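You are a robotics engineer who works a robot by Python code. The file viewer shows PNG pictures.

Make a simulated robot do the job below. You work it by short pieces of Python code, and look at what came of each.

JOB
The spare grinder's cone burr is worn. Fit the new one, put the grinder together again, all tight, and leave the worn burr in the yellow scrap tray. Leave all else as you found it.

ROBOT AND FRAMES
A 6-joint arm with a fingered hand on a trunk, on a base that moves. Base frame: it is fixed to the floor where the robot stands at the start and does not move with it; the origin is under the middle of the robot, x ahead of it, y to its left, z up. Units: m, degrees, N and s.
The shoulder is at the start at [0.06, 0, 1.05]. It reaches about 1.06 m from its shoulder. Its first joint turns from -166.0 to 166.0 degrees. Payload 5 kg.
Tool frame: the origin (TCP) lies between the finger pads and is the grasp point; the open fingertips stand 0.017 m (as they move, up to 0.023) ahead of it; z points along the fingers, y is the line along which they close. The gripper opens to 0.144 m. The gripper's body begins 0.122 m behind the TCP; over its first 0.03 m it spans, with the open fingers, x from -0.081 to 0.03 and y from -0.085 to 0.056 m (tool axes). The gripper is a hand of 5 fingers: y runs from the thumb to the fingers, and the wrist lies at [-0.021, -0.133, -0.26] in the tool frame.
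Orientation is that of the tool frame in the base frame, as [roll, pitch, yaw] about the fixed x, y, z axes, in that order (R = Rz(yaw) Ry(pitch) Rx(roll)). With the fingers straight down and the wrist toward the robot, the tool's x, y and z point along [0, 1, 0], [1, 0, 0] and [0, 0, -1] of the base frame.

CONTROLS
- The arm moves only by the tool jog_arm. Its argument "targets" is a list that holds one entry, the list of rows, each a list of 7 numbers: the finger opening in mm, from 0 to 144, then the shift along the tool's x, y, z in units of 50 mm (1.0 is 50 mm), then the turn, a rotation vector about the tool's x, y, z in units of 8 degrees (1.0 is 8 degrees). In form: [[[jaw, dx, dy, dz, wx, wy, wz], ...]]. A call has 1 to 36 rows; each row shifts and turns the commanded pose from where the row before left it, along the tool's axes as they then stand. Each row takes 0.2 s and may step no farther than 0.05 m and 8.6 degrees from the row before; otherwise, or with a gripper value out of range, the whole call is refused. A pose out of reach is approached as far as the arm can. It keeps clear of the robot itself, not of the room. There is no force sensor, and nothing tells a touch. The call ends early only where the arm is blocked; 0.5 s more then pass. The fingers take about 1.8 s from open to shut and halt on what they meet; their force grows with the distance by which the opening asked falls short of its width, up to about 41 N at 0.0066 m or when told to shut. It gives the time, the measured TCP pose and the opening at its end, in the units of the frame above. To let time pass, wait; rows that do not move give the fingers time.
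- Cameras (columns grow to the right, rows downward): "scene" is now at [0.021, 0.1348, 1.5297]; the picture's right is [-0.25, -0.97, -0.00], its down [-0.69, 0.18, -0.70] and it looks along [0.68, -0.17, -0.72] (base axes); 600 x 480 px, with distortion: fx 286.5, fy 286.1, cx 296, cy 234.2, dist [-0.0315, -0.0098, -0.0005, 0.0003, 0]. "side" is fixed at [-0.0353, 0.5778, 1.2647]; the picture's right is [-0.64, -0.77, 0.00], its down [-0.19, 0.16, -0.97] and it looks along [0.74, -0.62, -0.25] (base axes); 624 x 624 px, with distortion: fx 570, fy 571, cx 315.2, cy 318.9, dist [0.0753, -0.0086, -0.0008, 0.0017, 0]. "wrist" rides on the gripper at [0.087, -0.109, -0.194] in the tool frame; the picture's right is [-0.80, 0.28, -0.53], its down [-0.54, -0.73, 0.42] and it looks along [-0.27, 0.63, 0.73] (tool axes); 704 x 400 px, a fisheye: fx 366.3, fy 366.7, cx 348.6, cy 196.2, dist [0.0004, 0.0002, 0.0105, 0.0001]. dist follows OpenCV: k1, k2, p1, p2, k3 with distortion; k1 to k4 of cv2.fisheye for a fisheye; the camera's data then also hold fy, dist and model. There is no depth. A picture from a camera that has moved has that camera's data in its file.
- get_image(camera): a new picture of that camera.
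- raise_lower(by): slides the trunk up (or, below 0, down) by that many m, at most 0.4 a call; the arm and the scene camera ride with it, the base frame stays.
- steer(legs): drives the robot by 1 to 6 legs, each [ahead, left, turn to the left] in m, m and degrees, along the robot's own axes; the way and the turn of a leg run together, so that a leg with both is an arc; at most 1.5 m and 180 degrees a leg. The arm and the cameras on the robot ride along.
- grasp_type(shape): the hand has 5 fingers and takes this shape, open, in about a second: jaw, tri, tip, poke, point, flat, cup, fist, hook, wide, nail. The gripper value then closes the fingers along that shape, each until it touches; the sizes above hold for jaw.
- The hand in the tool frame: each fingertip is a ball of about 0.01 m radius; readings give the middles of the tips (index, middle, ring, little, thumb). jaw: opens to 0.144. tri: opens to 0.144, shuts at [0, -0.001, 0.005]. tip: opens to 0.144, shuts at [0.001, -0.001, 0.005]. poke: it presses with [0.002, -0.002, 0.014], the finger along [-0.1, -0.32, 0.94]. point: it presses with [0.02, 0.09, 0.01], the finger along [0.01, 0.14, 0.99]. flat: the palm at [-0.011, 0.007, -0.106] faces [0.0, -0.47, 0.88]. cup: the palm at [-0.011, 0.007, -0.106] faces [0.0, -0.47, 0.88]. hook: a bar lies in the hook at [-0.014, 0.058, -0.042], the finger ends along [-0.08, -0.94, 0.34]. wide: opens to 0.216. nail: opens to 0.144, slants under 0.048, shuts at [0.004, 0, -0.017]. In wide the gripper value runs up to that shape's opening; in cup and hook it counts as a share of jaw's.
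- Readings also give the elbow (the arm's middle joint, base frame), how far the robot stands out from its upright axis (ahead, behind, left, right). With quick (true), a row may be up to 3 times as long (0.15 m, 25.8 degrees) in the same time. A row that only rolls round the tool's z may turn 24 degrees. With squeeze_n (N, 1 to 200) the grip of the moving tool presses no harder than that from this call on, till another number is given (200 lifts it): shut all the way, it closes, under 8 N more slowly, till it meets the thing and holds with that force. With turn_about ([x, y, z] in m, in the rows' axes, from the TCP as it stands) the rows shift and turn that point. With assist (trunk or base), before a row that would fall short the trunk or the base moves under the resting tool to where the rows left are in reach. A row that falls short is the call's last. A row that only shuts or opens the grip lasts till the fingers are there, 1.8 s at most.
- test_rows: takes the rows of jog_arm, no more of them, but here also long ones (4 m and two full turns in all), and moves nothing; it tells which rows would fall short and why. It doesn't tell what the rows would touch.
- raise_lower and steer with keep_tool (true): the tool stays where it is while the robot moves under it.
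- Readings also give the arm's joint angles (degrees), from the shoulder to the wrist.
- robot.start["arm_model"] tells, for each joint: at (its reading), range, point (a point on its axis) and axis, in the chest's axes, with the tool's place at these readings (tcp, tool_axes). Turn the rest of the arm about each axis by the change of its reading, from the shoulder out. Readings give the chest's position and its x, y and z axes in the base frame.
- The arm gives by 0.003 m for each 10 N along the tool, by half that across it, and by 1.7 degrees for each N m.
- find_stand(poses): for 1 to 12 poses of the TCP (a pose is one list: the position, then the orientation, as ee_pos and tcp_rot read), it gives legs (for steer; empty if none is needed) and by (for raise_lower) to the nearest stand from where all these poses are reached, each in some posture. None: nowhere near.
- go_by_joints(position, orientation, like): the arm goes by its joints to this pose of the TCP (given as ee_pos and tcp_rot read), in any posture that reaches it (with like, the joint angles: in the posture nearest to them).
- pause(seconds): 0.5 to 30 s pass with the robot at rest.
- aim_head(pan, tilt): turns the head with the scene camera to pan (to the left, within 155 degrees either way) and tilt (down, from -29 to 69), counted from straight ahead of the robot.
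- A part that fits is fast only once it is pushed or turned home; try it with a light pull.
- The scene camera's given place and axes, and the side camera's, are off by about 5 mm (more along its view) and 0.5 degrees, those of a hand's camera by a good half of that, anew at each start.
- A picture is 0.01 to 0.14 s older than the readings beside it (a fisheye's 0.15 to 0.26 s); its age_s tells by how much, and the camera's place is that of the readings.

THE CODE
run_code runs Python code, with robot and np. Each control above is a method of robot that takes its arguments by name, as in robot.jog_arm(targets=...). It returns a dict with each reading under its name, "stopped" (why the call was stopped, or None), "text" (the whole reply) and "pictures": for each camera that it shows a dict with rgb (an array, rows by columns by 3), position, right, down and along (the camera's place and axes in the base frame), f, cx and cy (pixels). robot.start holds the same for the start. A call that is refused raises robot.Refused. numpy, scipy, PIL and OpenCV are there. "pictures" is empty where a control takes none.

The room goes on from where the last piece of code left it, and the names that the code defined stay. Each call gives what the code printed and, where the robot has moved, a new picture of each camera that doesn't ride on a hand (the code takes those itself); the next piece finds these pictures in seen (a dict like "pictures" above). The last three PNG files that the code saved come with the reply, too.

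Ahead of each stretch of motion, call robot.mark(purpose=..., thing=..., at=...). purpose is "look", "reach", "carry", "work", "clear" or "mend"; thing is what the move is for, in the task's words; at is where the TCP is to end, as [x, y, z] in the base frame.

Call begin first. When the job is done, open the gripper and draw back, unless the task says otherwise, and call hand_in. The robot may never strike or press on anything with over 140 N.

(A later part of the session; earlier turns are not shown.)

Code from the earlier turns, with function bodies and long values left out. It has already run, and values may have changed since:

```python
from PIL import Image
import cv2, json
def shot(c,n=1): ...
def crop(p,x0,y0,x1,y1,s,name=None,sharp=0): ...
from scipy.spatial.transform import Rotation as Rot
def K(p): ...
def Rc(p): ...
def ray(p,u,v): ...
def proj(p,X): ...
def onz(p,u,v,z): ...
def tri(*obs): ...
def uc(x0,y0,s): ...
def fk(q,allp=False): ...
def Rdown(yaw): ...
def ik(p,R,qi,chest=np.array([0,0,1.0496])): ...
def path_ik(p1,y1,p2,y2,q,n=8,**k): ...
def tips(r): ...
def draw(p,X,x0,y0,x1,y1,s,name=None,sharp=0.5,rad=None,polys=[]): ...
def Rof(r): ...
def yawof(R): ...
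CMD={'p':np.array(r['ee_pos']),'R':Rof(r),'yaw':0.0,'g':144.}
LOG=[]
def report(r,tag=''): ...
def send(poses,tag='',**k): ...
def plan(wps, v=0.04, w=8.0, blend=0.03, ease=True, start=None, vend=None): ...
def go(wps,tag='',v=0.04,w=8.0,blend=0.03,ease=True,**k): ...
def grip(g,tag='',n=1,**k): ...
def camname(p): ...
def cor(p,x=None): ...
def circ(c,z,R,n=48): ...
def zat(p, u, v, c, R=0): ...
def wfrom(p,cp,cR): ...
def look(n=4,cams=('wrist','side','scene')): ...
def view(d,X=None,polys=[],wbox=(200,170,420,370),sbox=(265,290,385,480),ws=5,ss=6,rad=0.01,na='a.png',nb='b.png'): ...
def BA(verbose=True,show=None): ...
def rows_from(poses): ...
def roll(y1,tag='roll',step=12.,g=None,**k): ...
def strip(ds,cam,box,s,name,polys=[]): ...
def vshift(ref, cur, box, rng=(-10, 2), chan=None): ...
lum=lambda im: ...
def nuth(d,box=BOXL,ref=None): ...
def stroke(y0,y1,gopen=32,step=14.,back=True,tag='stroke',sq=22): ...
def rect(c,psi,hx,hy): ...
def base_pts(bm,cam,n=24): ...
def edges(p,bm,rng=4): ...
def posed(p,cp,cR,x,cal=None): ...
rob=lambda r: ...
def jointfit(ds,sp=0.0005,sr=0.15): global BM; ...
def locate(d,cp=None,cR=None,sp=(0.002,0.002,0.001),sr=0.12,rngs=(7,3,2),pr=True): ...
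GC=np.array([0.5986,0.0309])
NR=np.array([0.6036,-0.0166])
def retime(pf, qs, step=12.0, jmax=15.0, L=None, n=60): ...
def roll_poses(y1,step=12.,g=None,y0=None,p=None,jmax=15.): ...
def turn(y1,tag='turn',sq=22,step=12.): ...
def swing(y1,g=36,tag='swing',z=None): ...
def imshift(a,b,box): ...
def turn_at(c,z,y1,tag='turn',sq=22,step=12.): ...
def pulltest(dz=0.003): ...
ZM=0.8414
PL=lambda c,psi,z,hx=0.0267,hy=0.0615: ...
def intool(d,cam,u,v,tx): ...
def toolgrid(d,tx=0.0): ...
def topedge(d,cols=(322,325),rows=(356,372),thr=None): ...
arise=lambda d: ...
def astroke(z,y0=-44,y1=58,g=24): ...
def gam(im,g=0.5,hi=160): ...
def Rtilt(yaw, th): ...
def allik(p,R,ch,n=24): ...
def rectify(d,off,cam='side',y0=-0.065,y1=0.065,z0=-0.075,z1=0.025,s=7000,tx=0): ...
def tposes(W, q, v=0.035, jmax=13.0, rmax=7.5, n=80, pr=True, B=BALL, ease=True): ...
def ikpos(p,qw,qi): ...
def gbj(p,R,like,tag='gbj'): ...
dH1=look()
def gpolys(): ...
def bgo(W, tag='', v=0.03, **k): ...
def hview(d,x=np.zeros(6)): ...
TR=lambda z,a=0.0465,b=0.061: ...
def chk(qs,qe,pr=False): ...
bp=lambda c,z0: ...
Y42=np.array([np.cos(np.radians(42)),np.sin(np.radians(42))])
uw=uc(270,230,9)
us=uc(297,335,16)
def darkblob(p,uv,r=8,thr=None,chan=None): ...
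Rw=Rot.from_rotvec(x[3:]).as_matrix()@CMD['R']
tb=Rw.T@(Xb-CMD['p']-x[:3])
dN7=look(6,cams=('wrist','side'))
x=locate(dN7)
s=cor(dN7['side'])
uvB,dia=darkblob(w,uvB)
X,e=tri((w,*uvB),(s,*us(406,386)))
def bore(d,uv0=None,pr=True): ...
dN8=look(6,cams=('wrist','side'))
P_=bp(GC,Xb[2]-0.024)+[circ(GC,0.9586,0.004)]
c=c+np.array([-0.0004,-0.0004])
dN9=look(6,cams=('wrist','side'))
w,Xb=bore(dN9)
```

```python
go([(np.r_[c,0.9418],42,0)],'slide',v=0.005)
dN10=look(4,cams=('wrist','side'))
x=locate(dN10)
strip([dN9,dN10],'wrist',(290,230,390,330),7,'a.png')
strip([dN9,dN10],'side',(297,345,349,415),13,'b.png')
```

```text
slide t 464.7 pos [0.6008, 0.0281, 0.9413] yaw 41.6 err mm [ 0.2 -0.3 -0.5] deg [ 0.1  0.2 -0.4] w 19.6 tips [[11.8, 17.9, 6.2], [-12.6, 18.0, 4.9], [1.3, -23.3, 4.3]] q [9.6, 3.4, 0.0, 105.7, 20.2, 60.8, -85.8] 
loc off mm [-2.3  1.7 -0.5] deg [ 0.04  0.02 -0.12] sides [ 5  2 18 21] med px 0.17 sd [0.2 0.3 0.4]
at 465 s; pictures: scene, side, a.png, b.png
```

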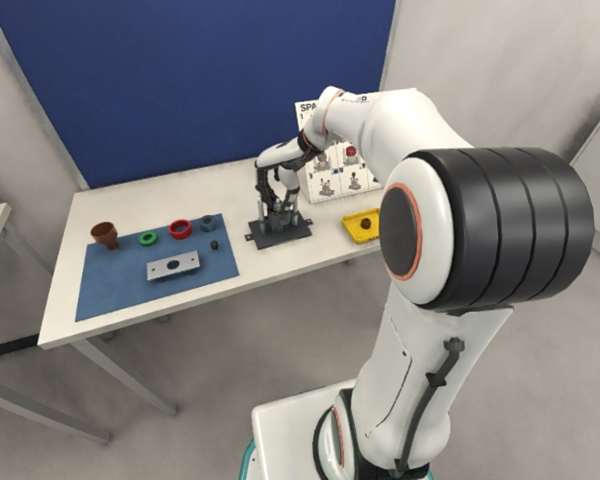

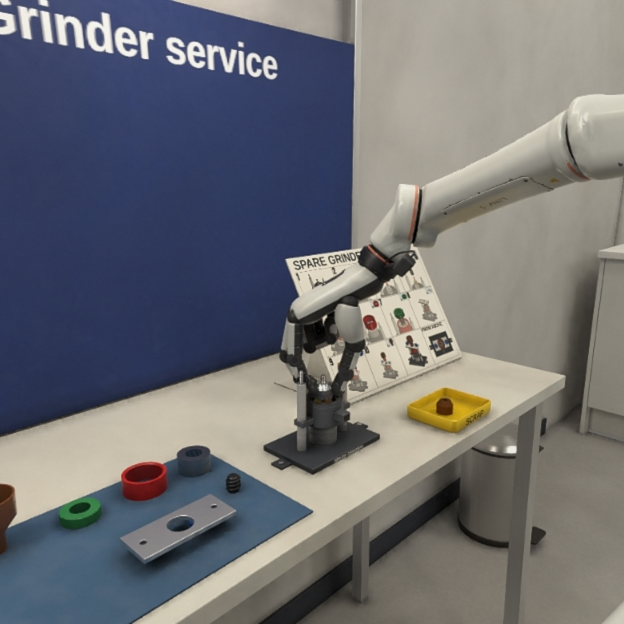

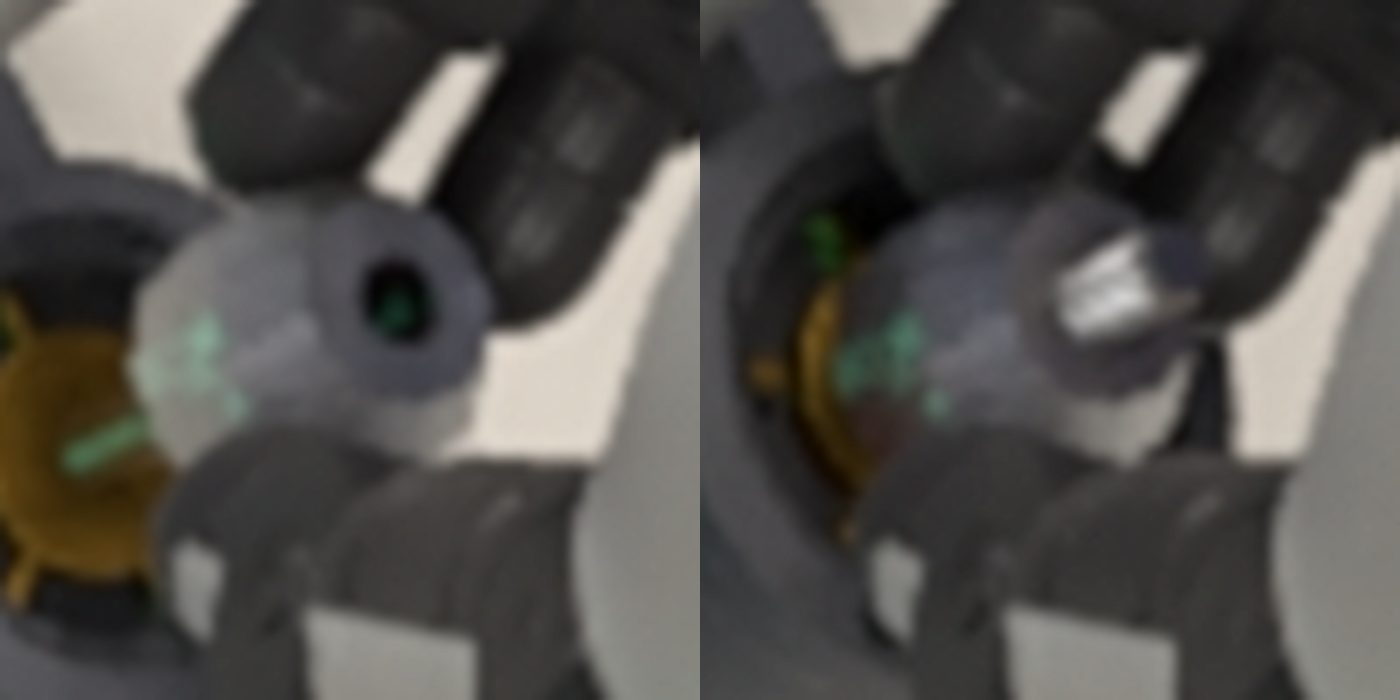

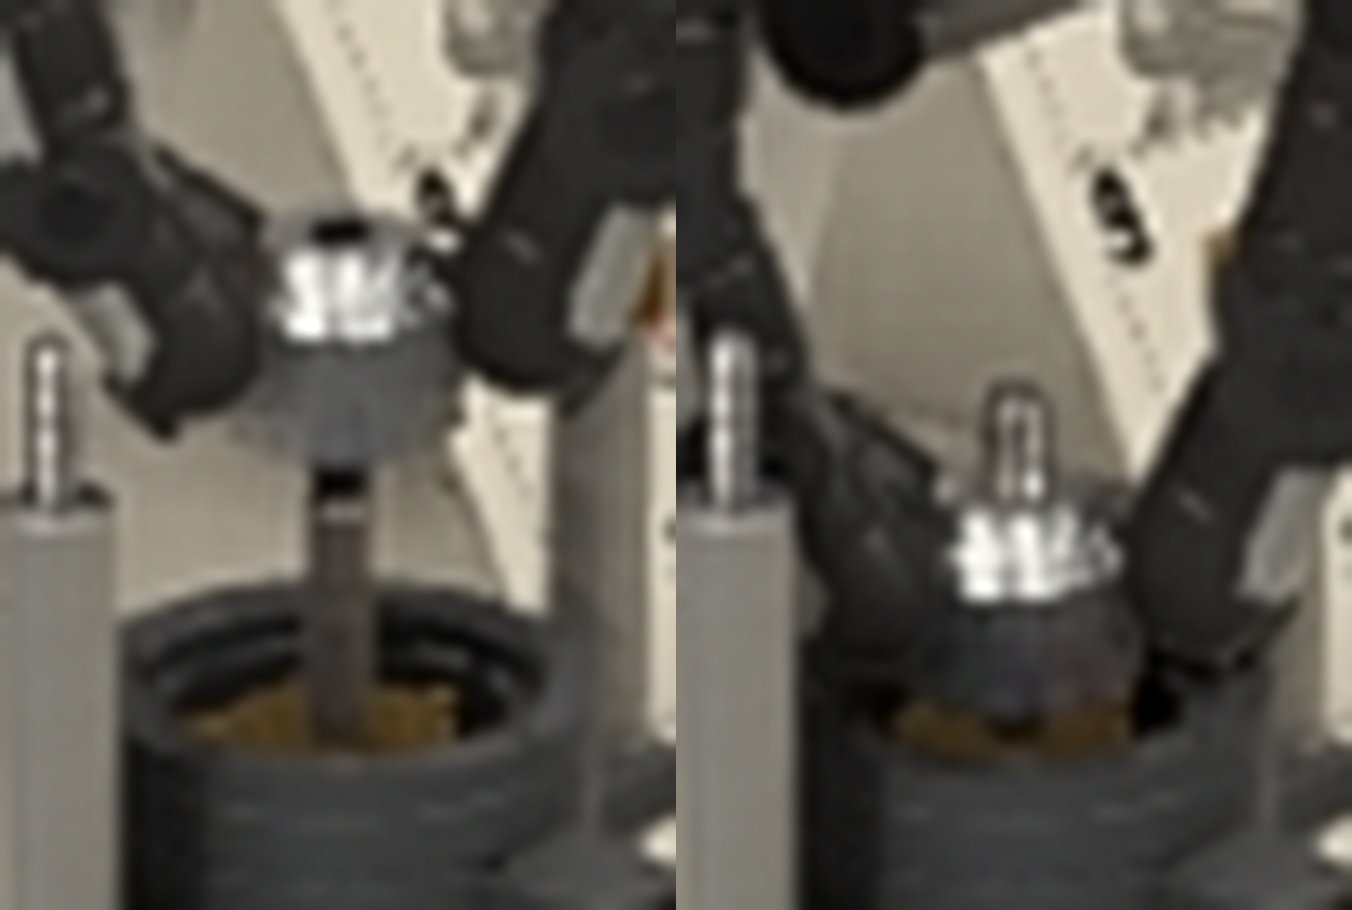

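```python
robot.mark(purpose='clear',thing='new cone burr',at=[*GC,1.0])
grip(30,'open')
for L in LOG:
    if np.linalg.norm(L[1]['p'][:2]-NR)<0.005 and abs(L[1]['yaw']-42)<1 or (abs(L[1]['yaw']-42)<3 and 0.949<L[1]['p'][2]<0.952): print(L[0],L[1]['p'].round(4),'%.0f'%L[1]['yaw'],L[1]['g'],((np.array(L[2]['ee_pos'])-L[1]['p'])*1000).round(1),L[2]['grip_width'],(np.array(L[2]['fingertips'])[[0,1,4]]*1000).round(1).tolist())
robot.mark(purpose='reach',thing='brass spacer',at=[*NR,0.9695])
go([(np.r_[c,1.003],42,28),(np.r_[NR,1.008],42,26),(np.r_[NR,0.985],42,24)],'to spacer',v=0.02,blend=0.012)
dS1=look(6)
x=locate(dS1)
w=posed(dS1['wrist'],CMD['p'],CMD['R'],x)
P_=bp(GC,0.9155)+[circ(NR,0.9587,0.009),circ(NR,0.9667,0.009)]
draw(w,None,220,170,400,350,6,'a.png',polys=P_);
ims=[draw(cor(dd['side']),None,297,350,359,415,11,None,polys=bp(GC,0.9155)[1:]) for dd in (dH1,dS1)];Image.fromarray(np.hstack(ims)).save('b.png')
```

```text
open t 466.2 pos [0.6004, 0.0279, 0.9425] yaw 41.6 err mm [-0.2 -0.5  0.7] deg [ 0.   0.3 -0.4] w 30.0 tips [[11.5, 24.9, 6.3], [-12.0, 24.9, 5.3], [1.2, -25.7, 4.7]] q [9.6, 3.3, 0.0, 105.7, 20.1, 60.9, -85.8] 
open [0.5989 0.0297 0.9502] 42 22 [1.4 1.7 1.9] 0.0221 [[11.4, 20.2, 6.4], [-11.4, 20.7, 6.1], [-0.6, -21.6, 4.5]]
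close [0.5989 0.0297 0.9502] 42 0 [1.9 2.1 2.2] 0.009 [[12.1, 10.9, 4.9], [-12.6, 13.8, 6.3], [0.3, -18.9, 3.7]]
carry [ 0.6044 -0.0166  0.993 ] 42 0.0 [ 1.7 -1.2  1.5] 0.0073 [[12.1, 10.9, 4.9], [-12.0, 11.7, 6.2], [-0.3, -18.2, 3.9]]
set [ 0.6038 -0.0166  0.9695] 42 0.0 [ 1.9 -0.1  2.4] 0.0073 [[12.1, 10.9, 4.9], [-12.0, 11.7, 6.2], [-0.3, -18.2, 3.9]]
open [ 0.6038 -0.0166  0.9695] 42 22 [ 0.6 -0.5  1.1] 0.0225 [[13.4, 20.7, 4.6], [-11.4, 21.1, 5.1], [0.3, -21.4, 3.7]]
to spacer t 468.3 pos [0.6033, -0.0171, 0.9853] yaw 41.6 err mm [-0.3 -0.5  0.3] deg [ 0.   0.3 -0.4] w 25.0 tips [[12.1, 21.9, 5.9], [-12.5, 22.7, 6.1], [-0.8, -22.9, 4.1]] q [14.9, 4.1, 0.0, 98.8, 15.9, 70.6, -89.6] 
loc off mm [-2.4  1.4 -1. ] deg [ 0.03  0.01 -0.15] sides [ 5  8 13 24] med px 0.22 sd [0.3 0.4 0.5]
at 468 s; pictures: scene, side, a.png, b.png
```

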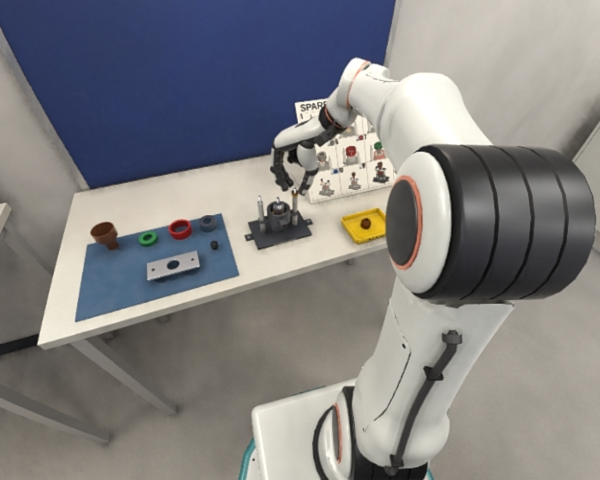

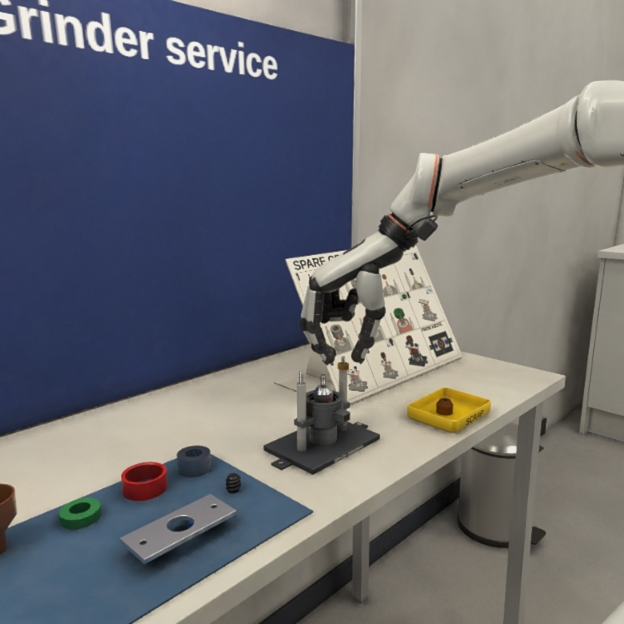

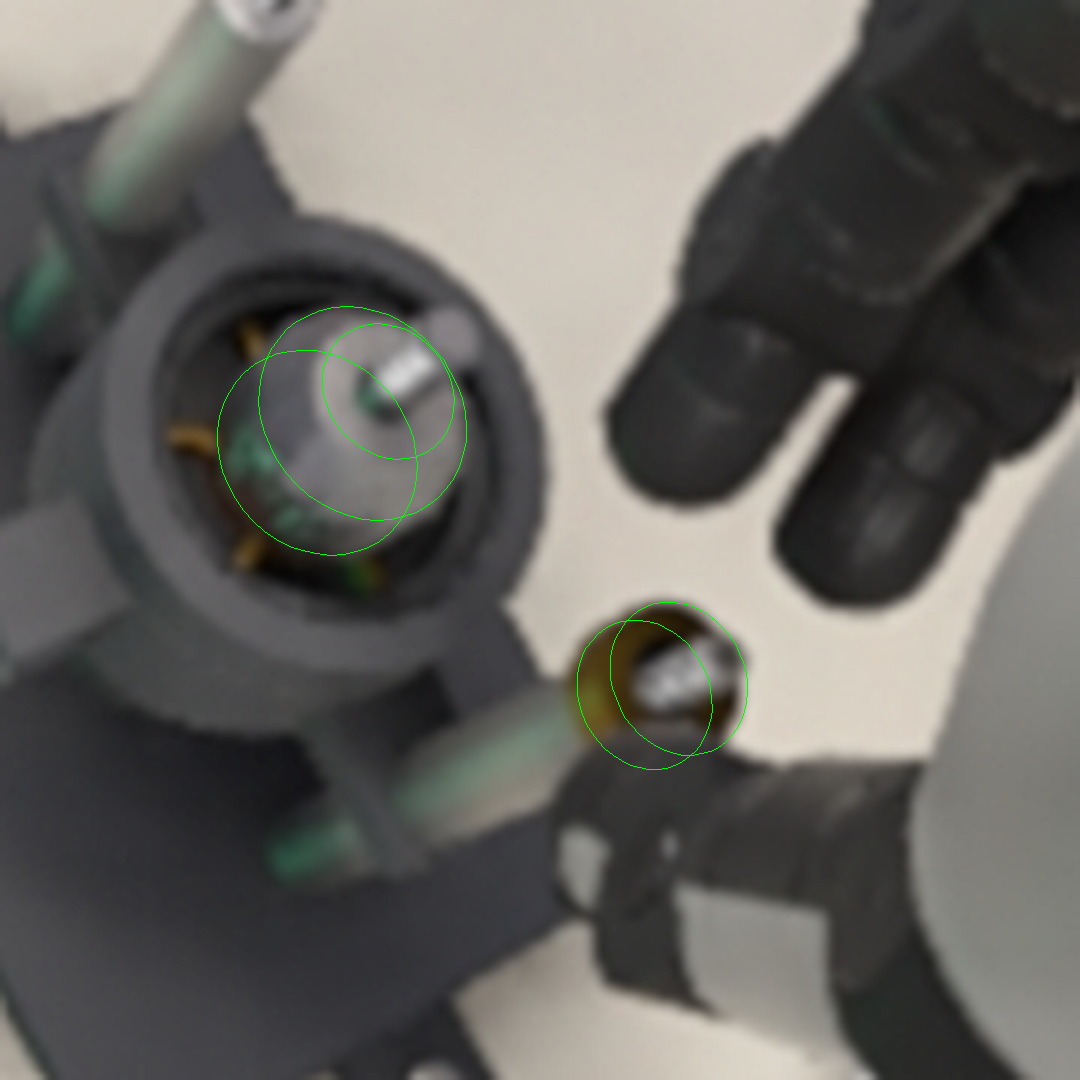

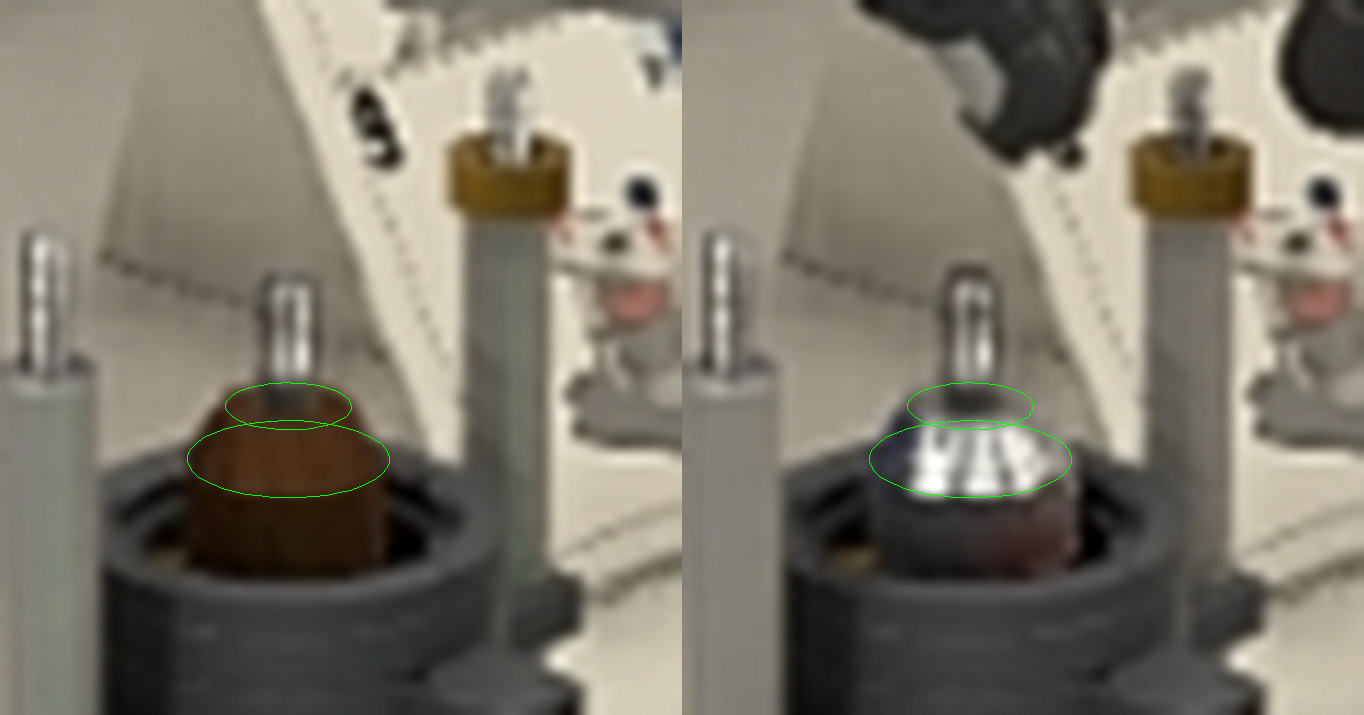

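```python
CMD['p']=CMD['p']+np.array([-0.0022,0.0010,-0.0008])   # book-keeping only: the frame after the moves by joints
c=NR+Y42*0.0008
go([(np.r_[c,0.9692],42,23)],'down',v=0.006)
grip(0,'shut',squeeze_n=14)
dS2=look(2,cams=('wrist','side'))
robot.mark(purpose='carry',thing='brass spacer',at=[*GC,0.9502])
go([(np.r_[c,0.985],42,0)],'lift',v=0.006,ease=False)
dS3=look(2,cams=('wrist','side'))
strip([dS2,dS3],'wrist',(290,230,390,330),7,'a.png')
strip([dS2,dS3],'side',(317,335,369,395),13,'b.png')
```

```text
down t 469.8 pos [0.6068, -0.018, 0.9701] yaw 41.6 err mm [ 2.6 -1.9  0.9] deg [ 0.   0.3 -0.4] w 24.8 tips [[12.1, 21.9, 5.9], [-12.4, 22.5, 5.7], [-0.8, -22.9, 4.1]] q [14.9, 4.8, 0.0, 100.0, 17.2, 68.7, -90.3] 
shut t 470.9 pos [0.6066, -0.0175, 0.9703] yaw 41.6 err mm [ 2.4 -1.4  1.1] deg [ 0.   0.3 -0.4] w 8.0 tips [[12.4, 11.8, 5.4], [-12.6, 11.1, 6.3], [-0.3, -17.8, 4.3]] q [14.9, 4.8, 0.0, 100.0, 17.1, 68.7, -90.2] 
lift t 472.0 pos [0.6058, -0.0168, 0.9875] yaw 41.6 err mm [ 1.6 -0.7  2.5] deg [ 0.   0.3 -0.4] w 8.0 tips [[12.6, 10.9, 4.7], [-12.7, 10.5, 4.9], [0.7, -17.0, 4.4]] q [14.9, 4.5, 0.0, 98.2, 15.7, 70.8, -89.4]
at 472 s; pictures: scene, side, a.png, b.png
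```

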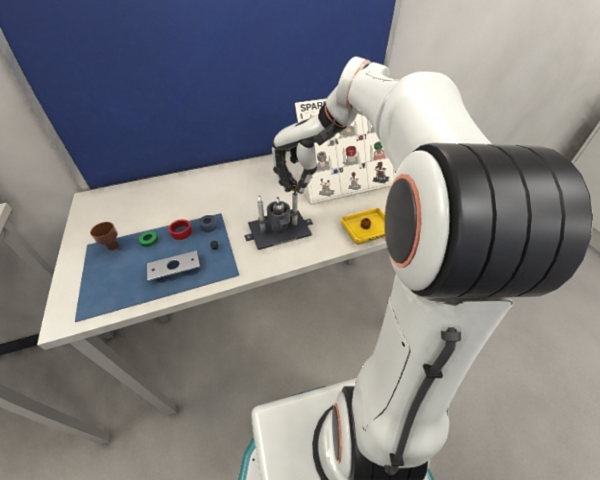

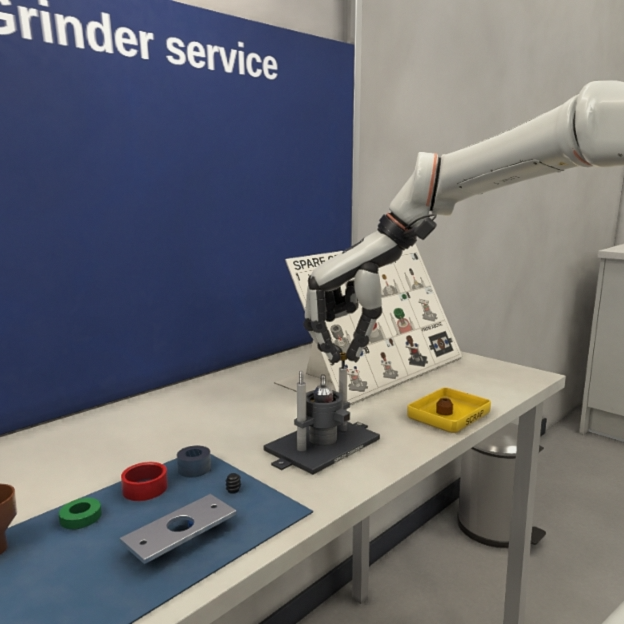

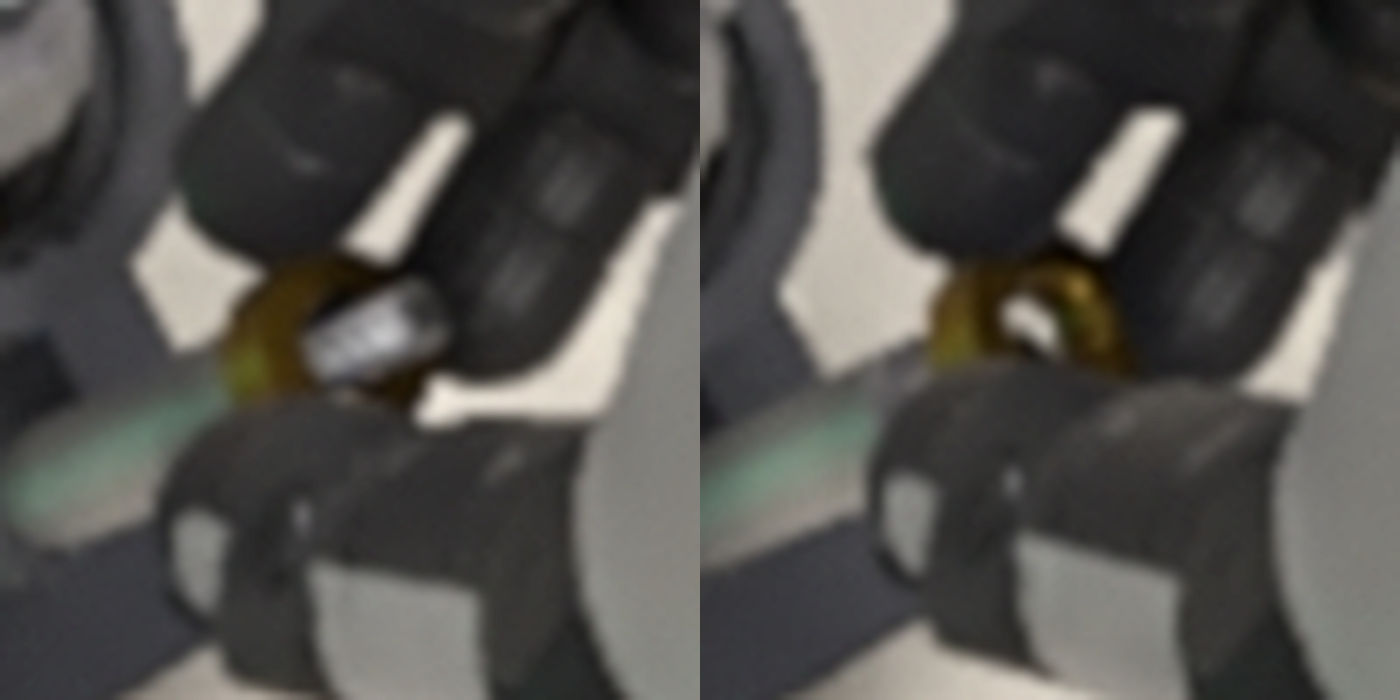

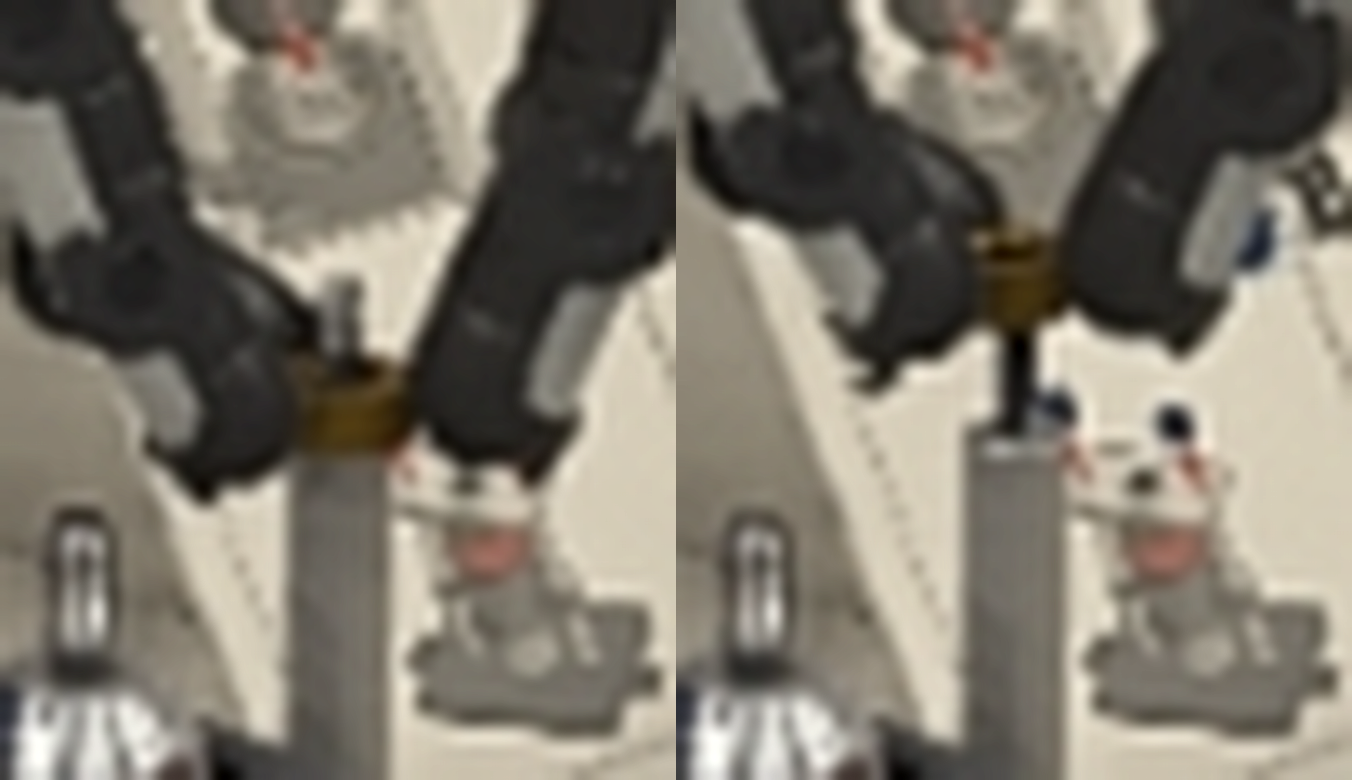

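```python
c2=GC+np.array([0.0,-0.0008])
go([(np.r_[c,1.006],42,0),(np.r_[c2,1.006],42,0),(np.r_[c2,0.9725],42,0)],'carry',v=0.015,blend=0.012)
dS4=look(6,cams=('wrist','side'))
x=locate(dS4)
w=posed(dS4['wrist'],CMD['p'],CMD['R'],x);s=cor(dS4['side'])
sp=lambda c,z:[circ(c,z,0.009),circ(c,z+0.008,0.009),circ(c,z+0.008,0.0047)]
P_=sp(GC,0.962)+[circ(GC,0.9586,0.004)]
draw(w,None,300,245,375,320,14,'a.png',polys=P_);
draw(s,None,302,350,344,400,20,'b.png',polys=P_);
```

```text
carry t 474.0 pos [0.6003, 0.0288, 0.9735] yaw 41.6 err mm [ 1.7 -1.3  1. ] deg [ 0.   0.3 -0.4] w 6.9 tips [[12.1, 11.1, 5.3], [-12.7, 10.5, 4.9], [0.7, -17.0, 4.4]] q [9.4, 2.5, 0.0, 102.2, 16.8, 65.1, -83.8] 
loc off mm [-0.5  0.9  1.1] deg [ 0.03 -0.01 -0.13] sides [ 6  5 17 21] med px 0.16 sd [0.3 0.3 0.4]
at 474 s; pictures: scene, side, a.png, b.png
```

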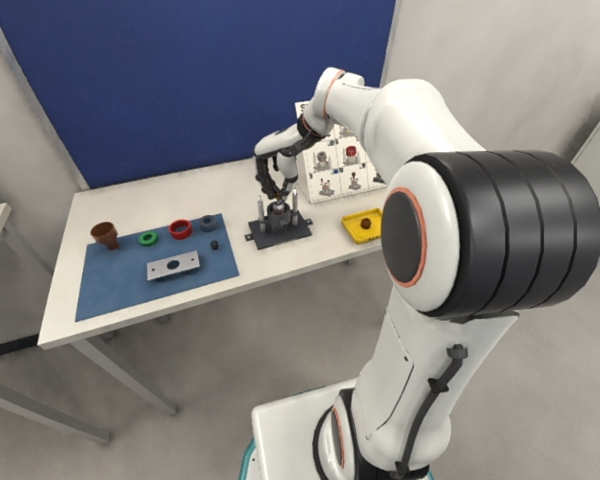

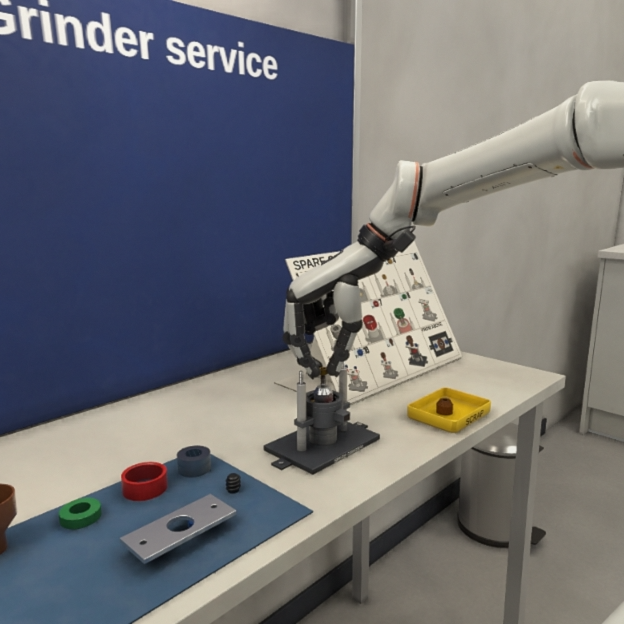

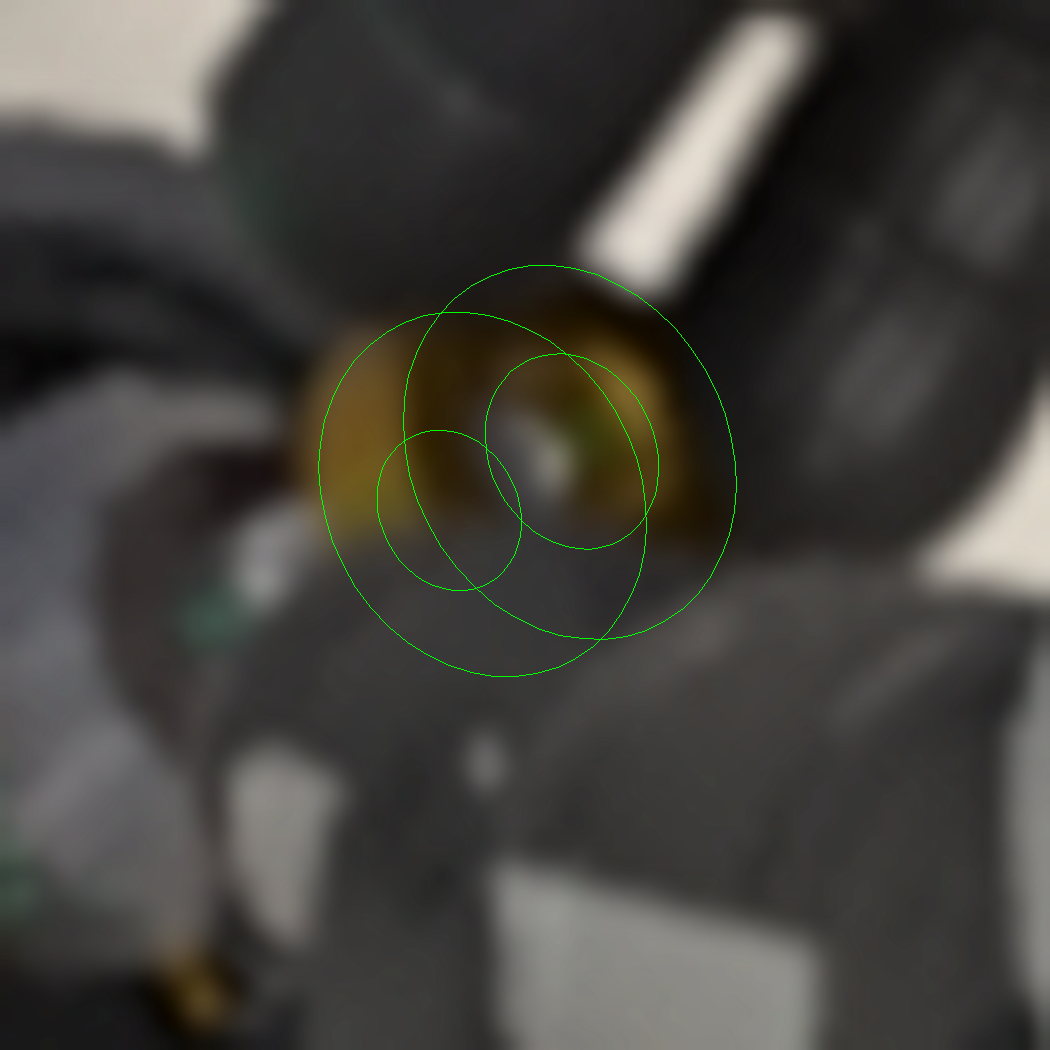

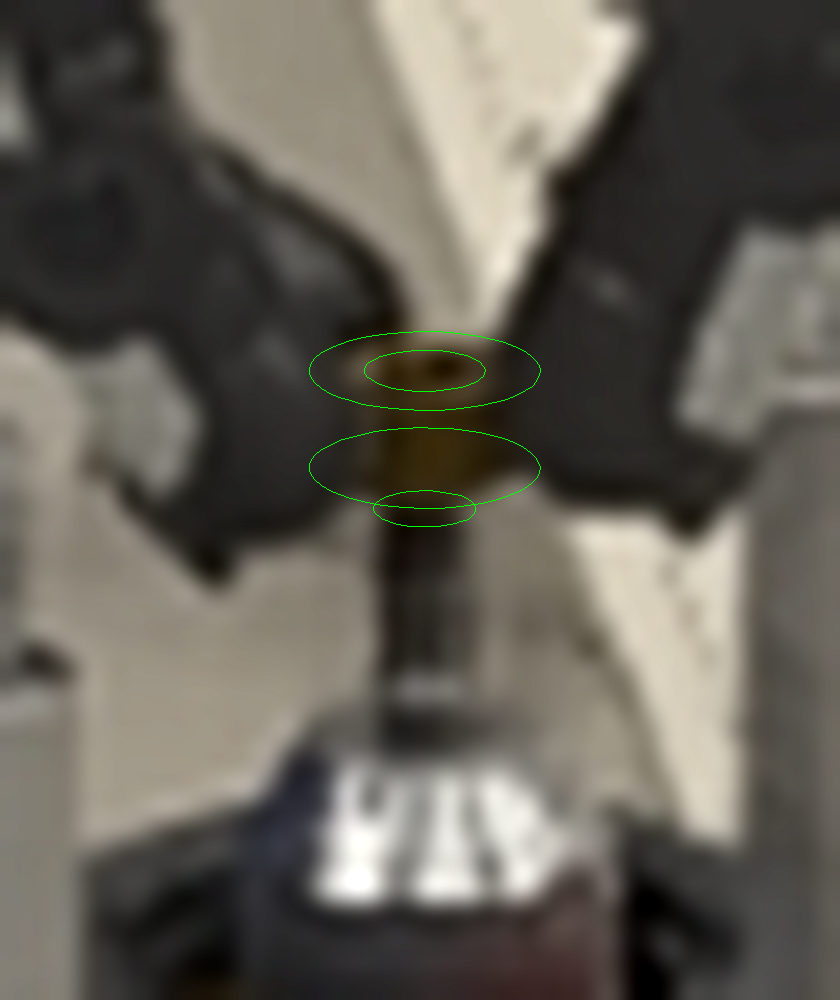

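```python
go([(np.r_[c2,0.965],42,0)],'enter',v=0.0025,ease=False)
dS5=look(3,cams=('wrist','side'))
x=locate(dS5)
strip([dS4,dS5],'wrist',(300,245,375,320),9,'a.png')
strip([dS4,dS5],'side',(302,350,344,400),16,'b.png')
```

```text
enter t 474.9 pos [0.6023, 0.0287, 0.966] yaw 41.6 err mm [ 3.7 -1.4  1. ] deg [ 0.   0.3 -0.4] w 6.8 tips [[12.0, 11.1, 6.5], [-12.7, 10.5, 4.9], [0.7, -17.0, 4.4]] q [9.6, 2.7, 0.0, 103.0, 17.6, 64.2, -84.4] 
loc off mm [ 0.5 -0.1  1.2] deg [ 0.03 -0.02 -0.14] sides [ 5  5 18 21] med px 0.22 sd [0.3 0.3 0.5]
at 475 s; pictures: scene, side, a.png, b.png
```

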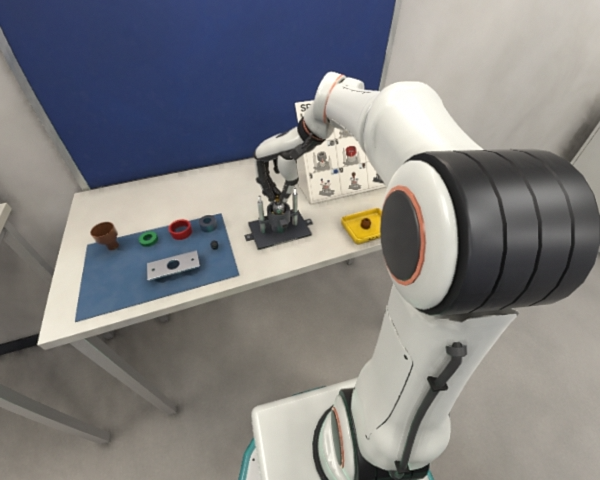

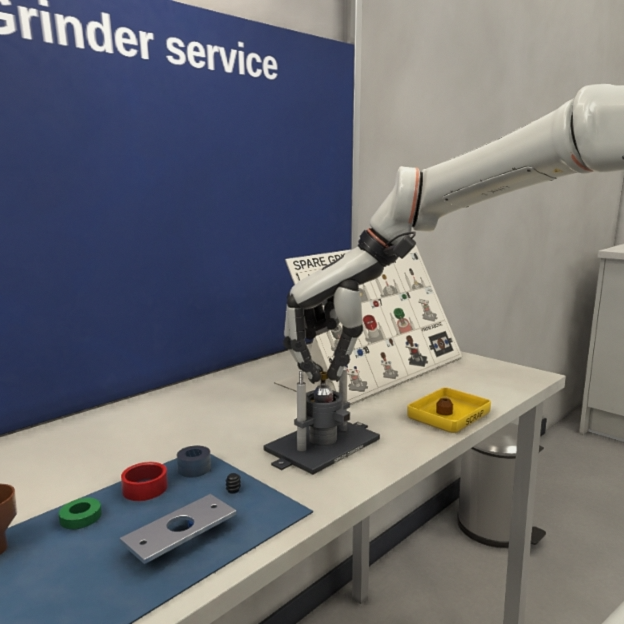

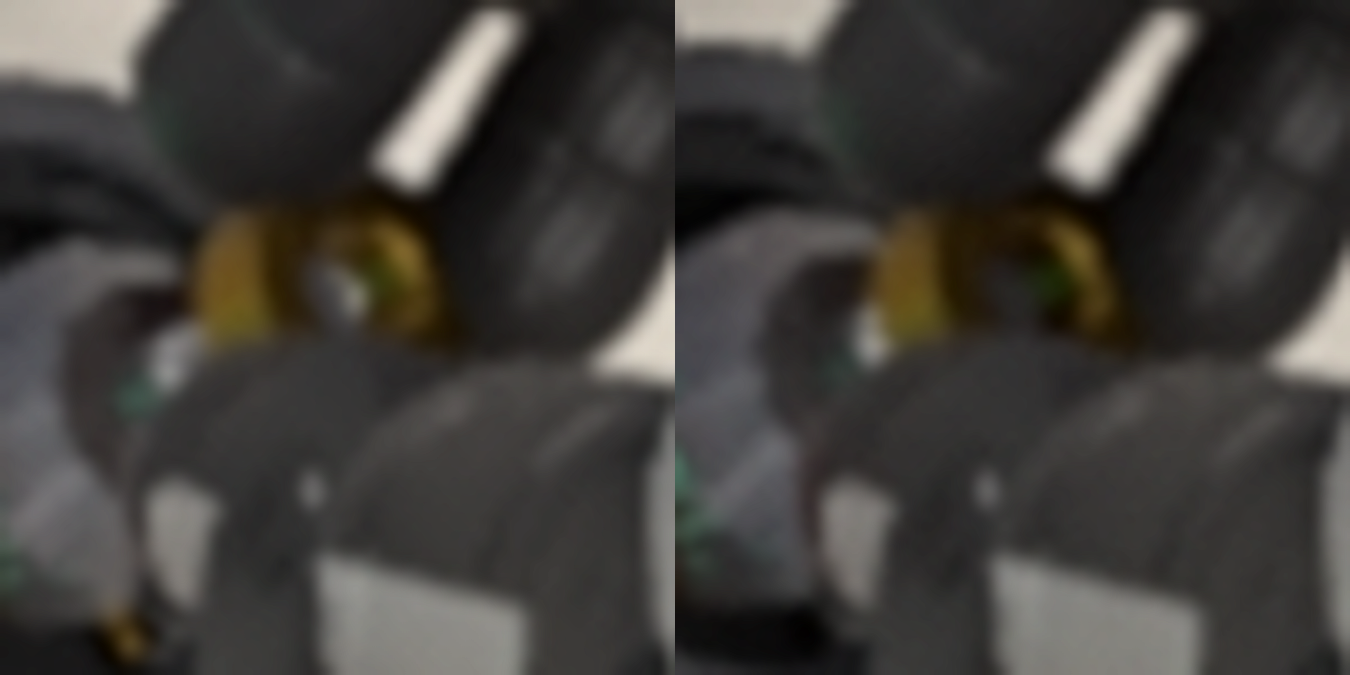

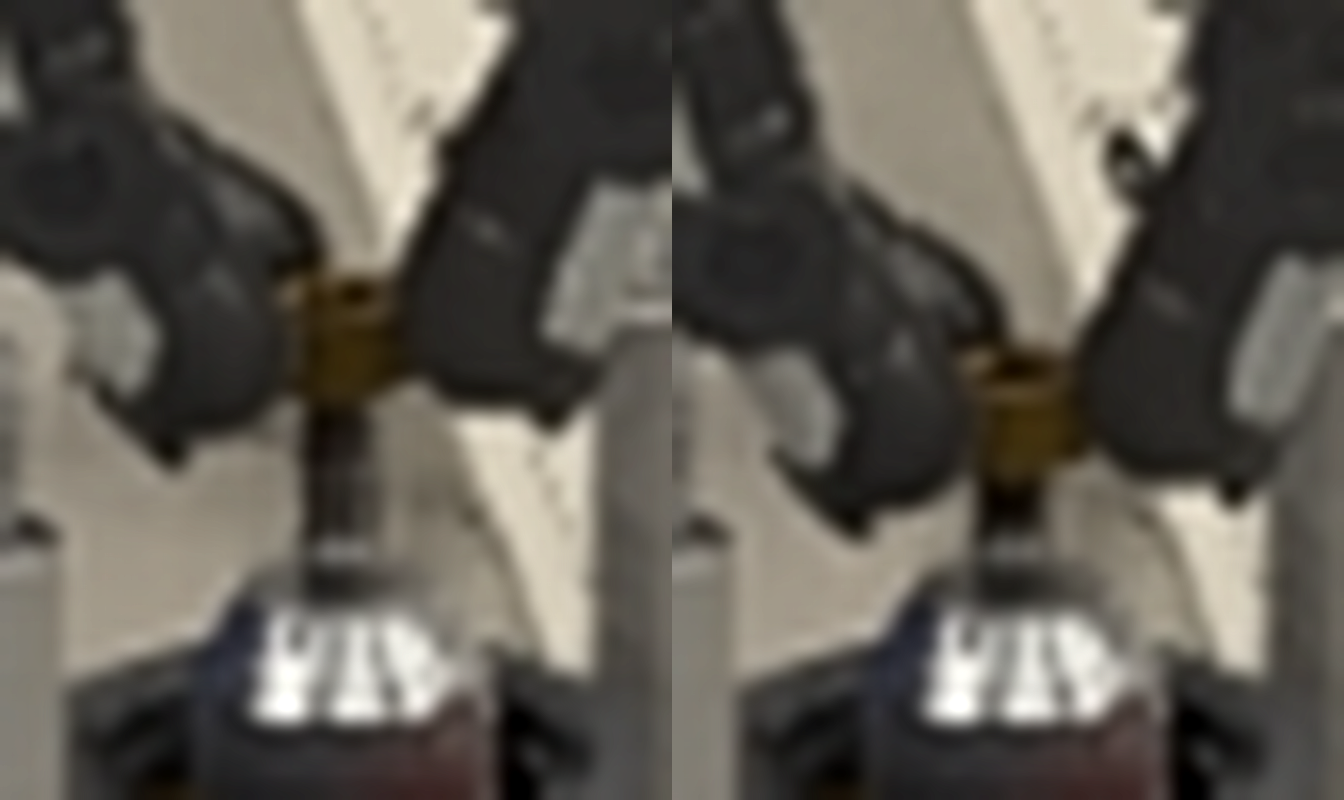

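```python
go([(np.r_[c2,0.9498],42,0)],'seat',v=0.004)
robot.mark(purpose='clear',thing='brass spacer',at=[*GC,1.01])
grip(23,'open')
PAa=np.array([0.573,0.215])
robot.mark(purpose='reach',thing='black feed screw',at=[*PAa,0.8602])
go([(np.r_[c2,1.015],42,24),(np.r_[PAa+[0.005,-0.04],1.0],41,26),(np.r_[PAa,0.94],40,28),(np.r_[PAa,0.886],40,28)],'to screw',v=0.035,blend=0.025)
dF1=look(6)
w=cor(dF1['wrist']);s=cor(dF1['side'])
fp=lambda c,z:[circ(c,z,0.0105),circ(c,z+0.022,0.0105)]
draw(w,dF1['tips'][[0,1,4]],270,230,390,340,9,'a.png',polys=fp(PAa,ZM),rad=0.0087);
draw(s,None,205,440,265,505,14,'b.png',polys=fp(PAa,ZM));
draw(s,None,297,360,349,415,16,'c.png',polys=sp(GC,0.9395)[:2]);
```

```text
seat t 476.5 pos [0.6025, 0.0293, 0.9538] yaw 41.7 err mm [ 3.9 -0.8  4. ] deg [-0.1 -0.2 -0.3] w 6.9 tips [[11.5, 11.2, 4.5], [-11.8, 11.3, 5.6], [-0.2, -16.4, 4.4]] q [9.5, 2.8, 0.0, 104.7, 19.3, 61.9, -85.2] 
open t 478.0 pos [0.6013, 0.0295, 0.951] yaw 41.7 err mm [ 2.7 -0.6  1.2] deg [-0.1  0.2 -0.3] w 23.3 tips [[11.7, 21.2, 5.9], [-11.4, 21.5, 4.9], [0.3, -22.9, 4.0]] q [9.5, 3.0, 0.0, 104.9, 19.2, 62.0, -85.2] 
to screw t 480.8 pos [0.5752, 0.2146, 0.8882] yaw 40.3 err mm [ 2.2 -0.4  2.2] deg [-0.1  0.2  0.3] w 27.8 tips [[11.9, 24.1, 6.0], [-12.6, 24.1, 4.5], [0.2, -24.6, 3.6]] q [-14.7, 3.1, 0.0, 114.1, 19.8, 37.3, -55.9]
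at 481 s; pictures: scene, side, a.png, b.png, c.png
```

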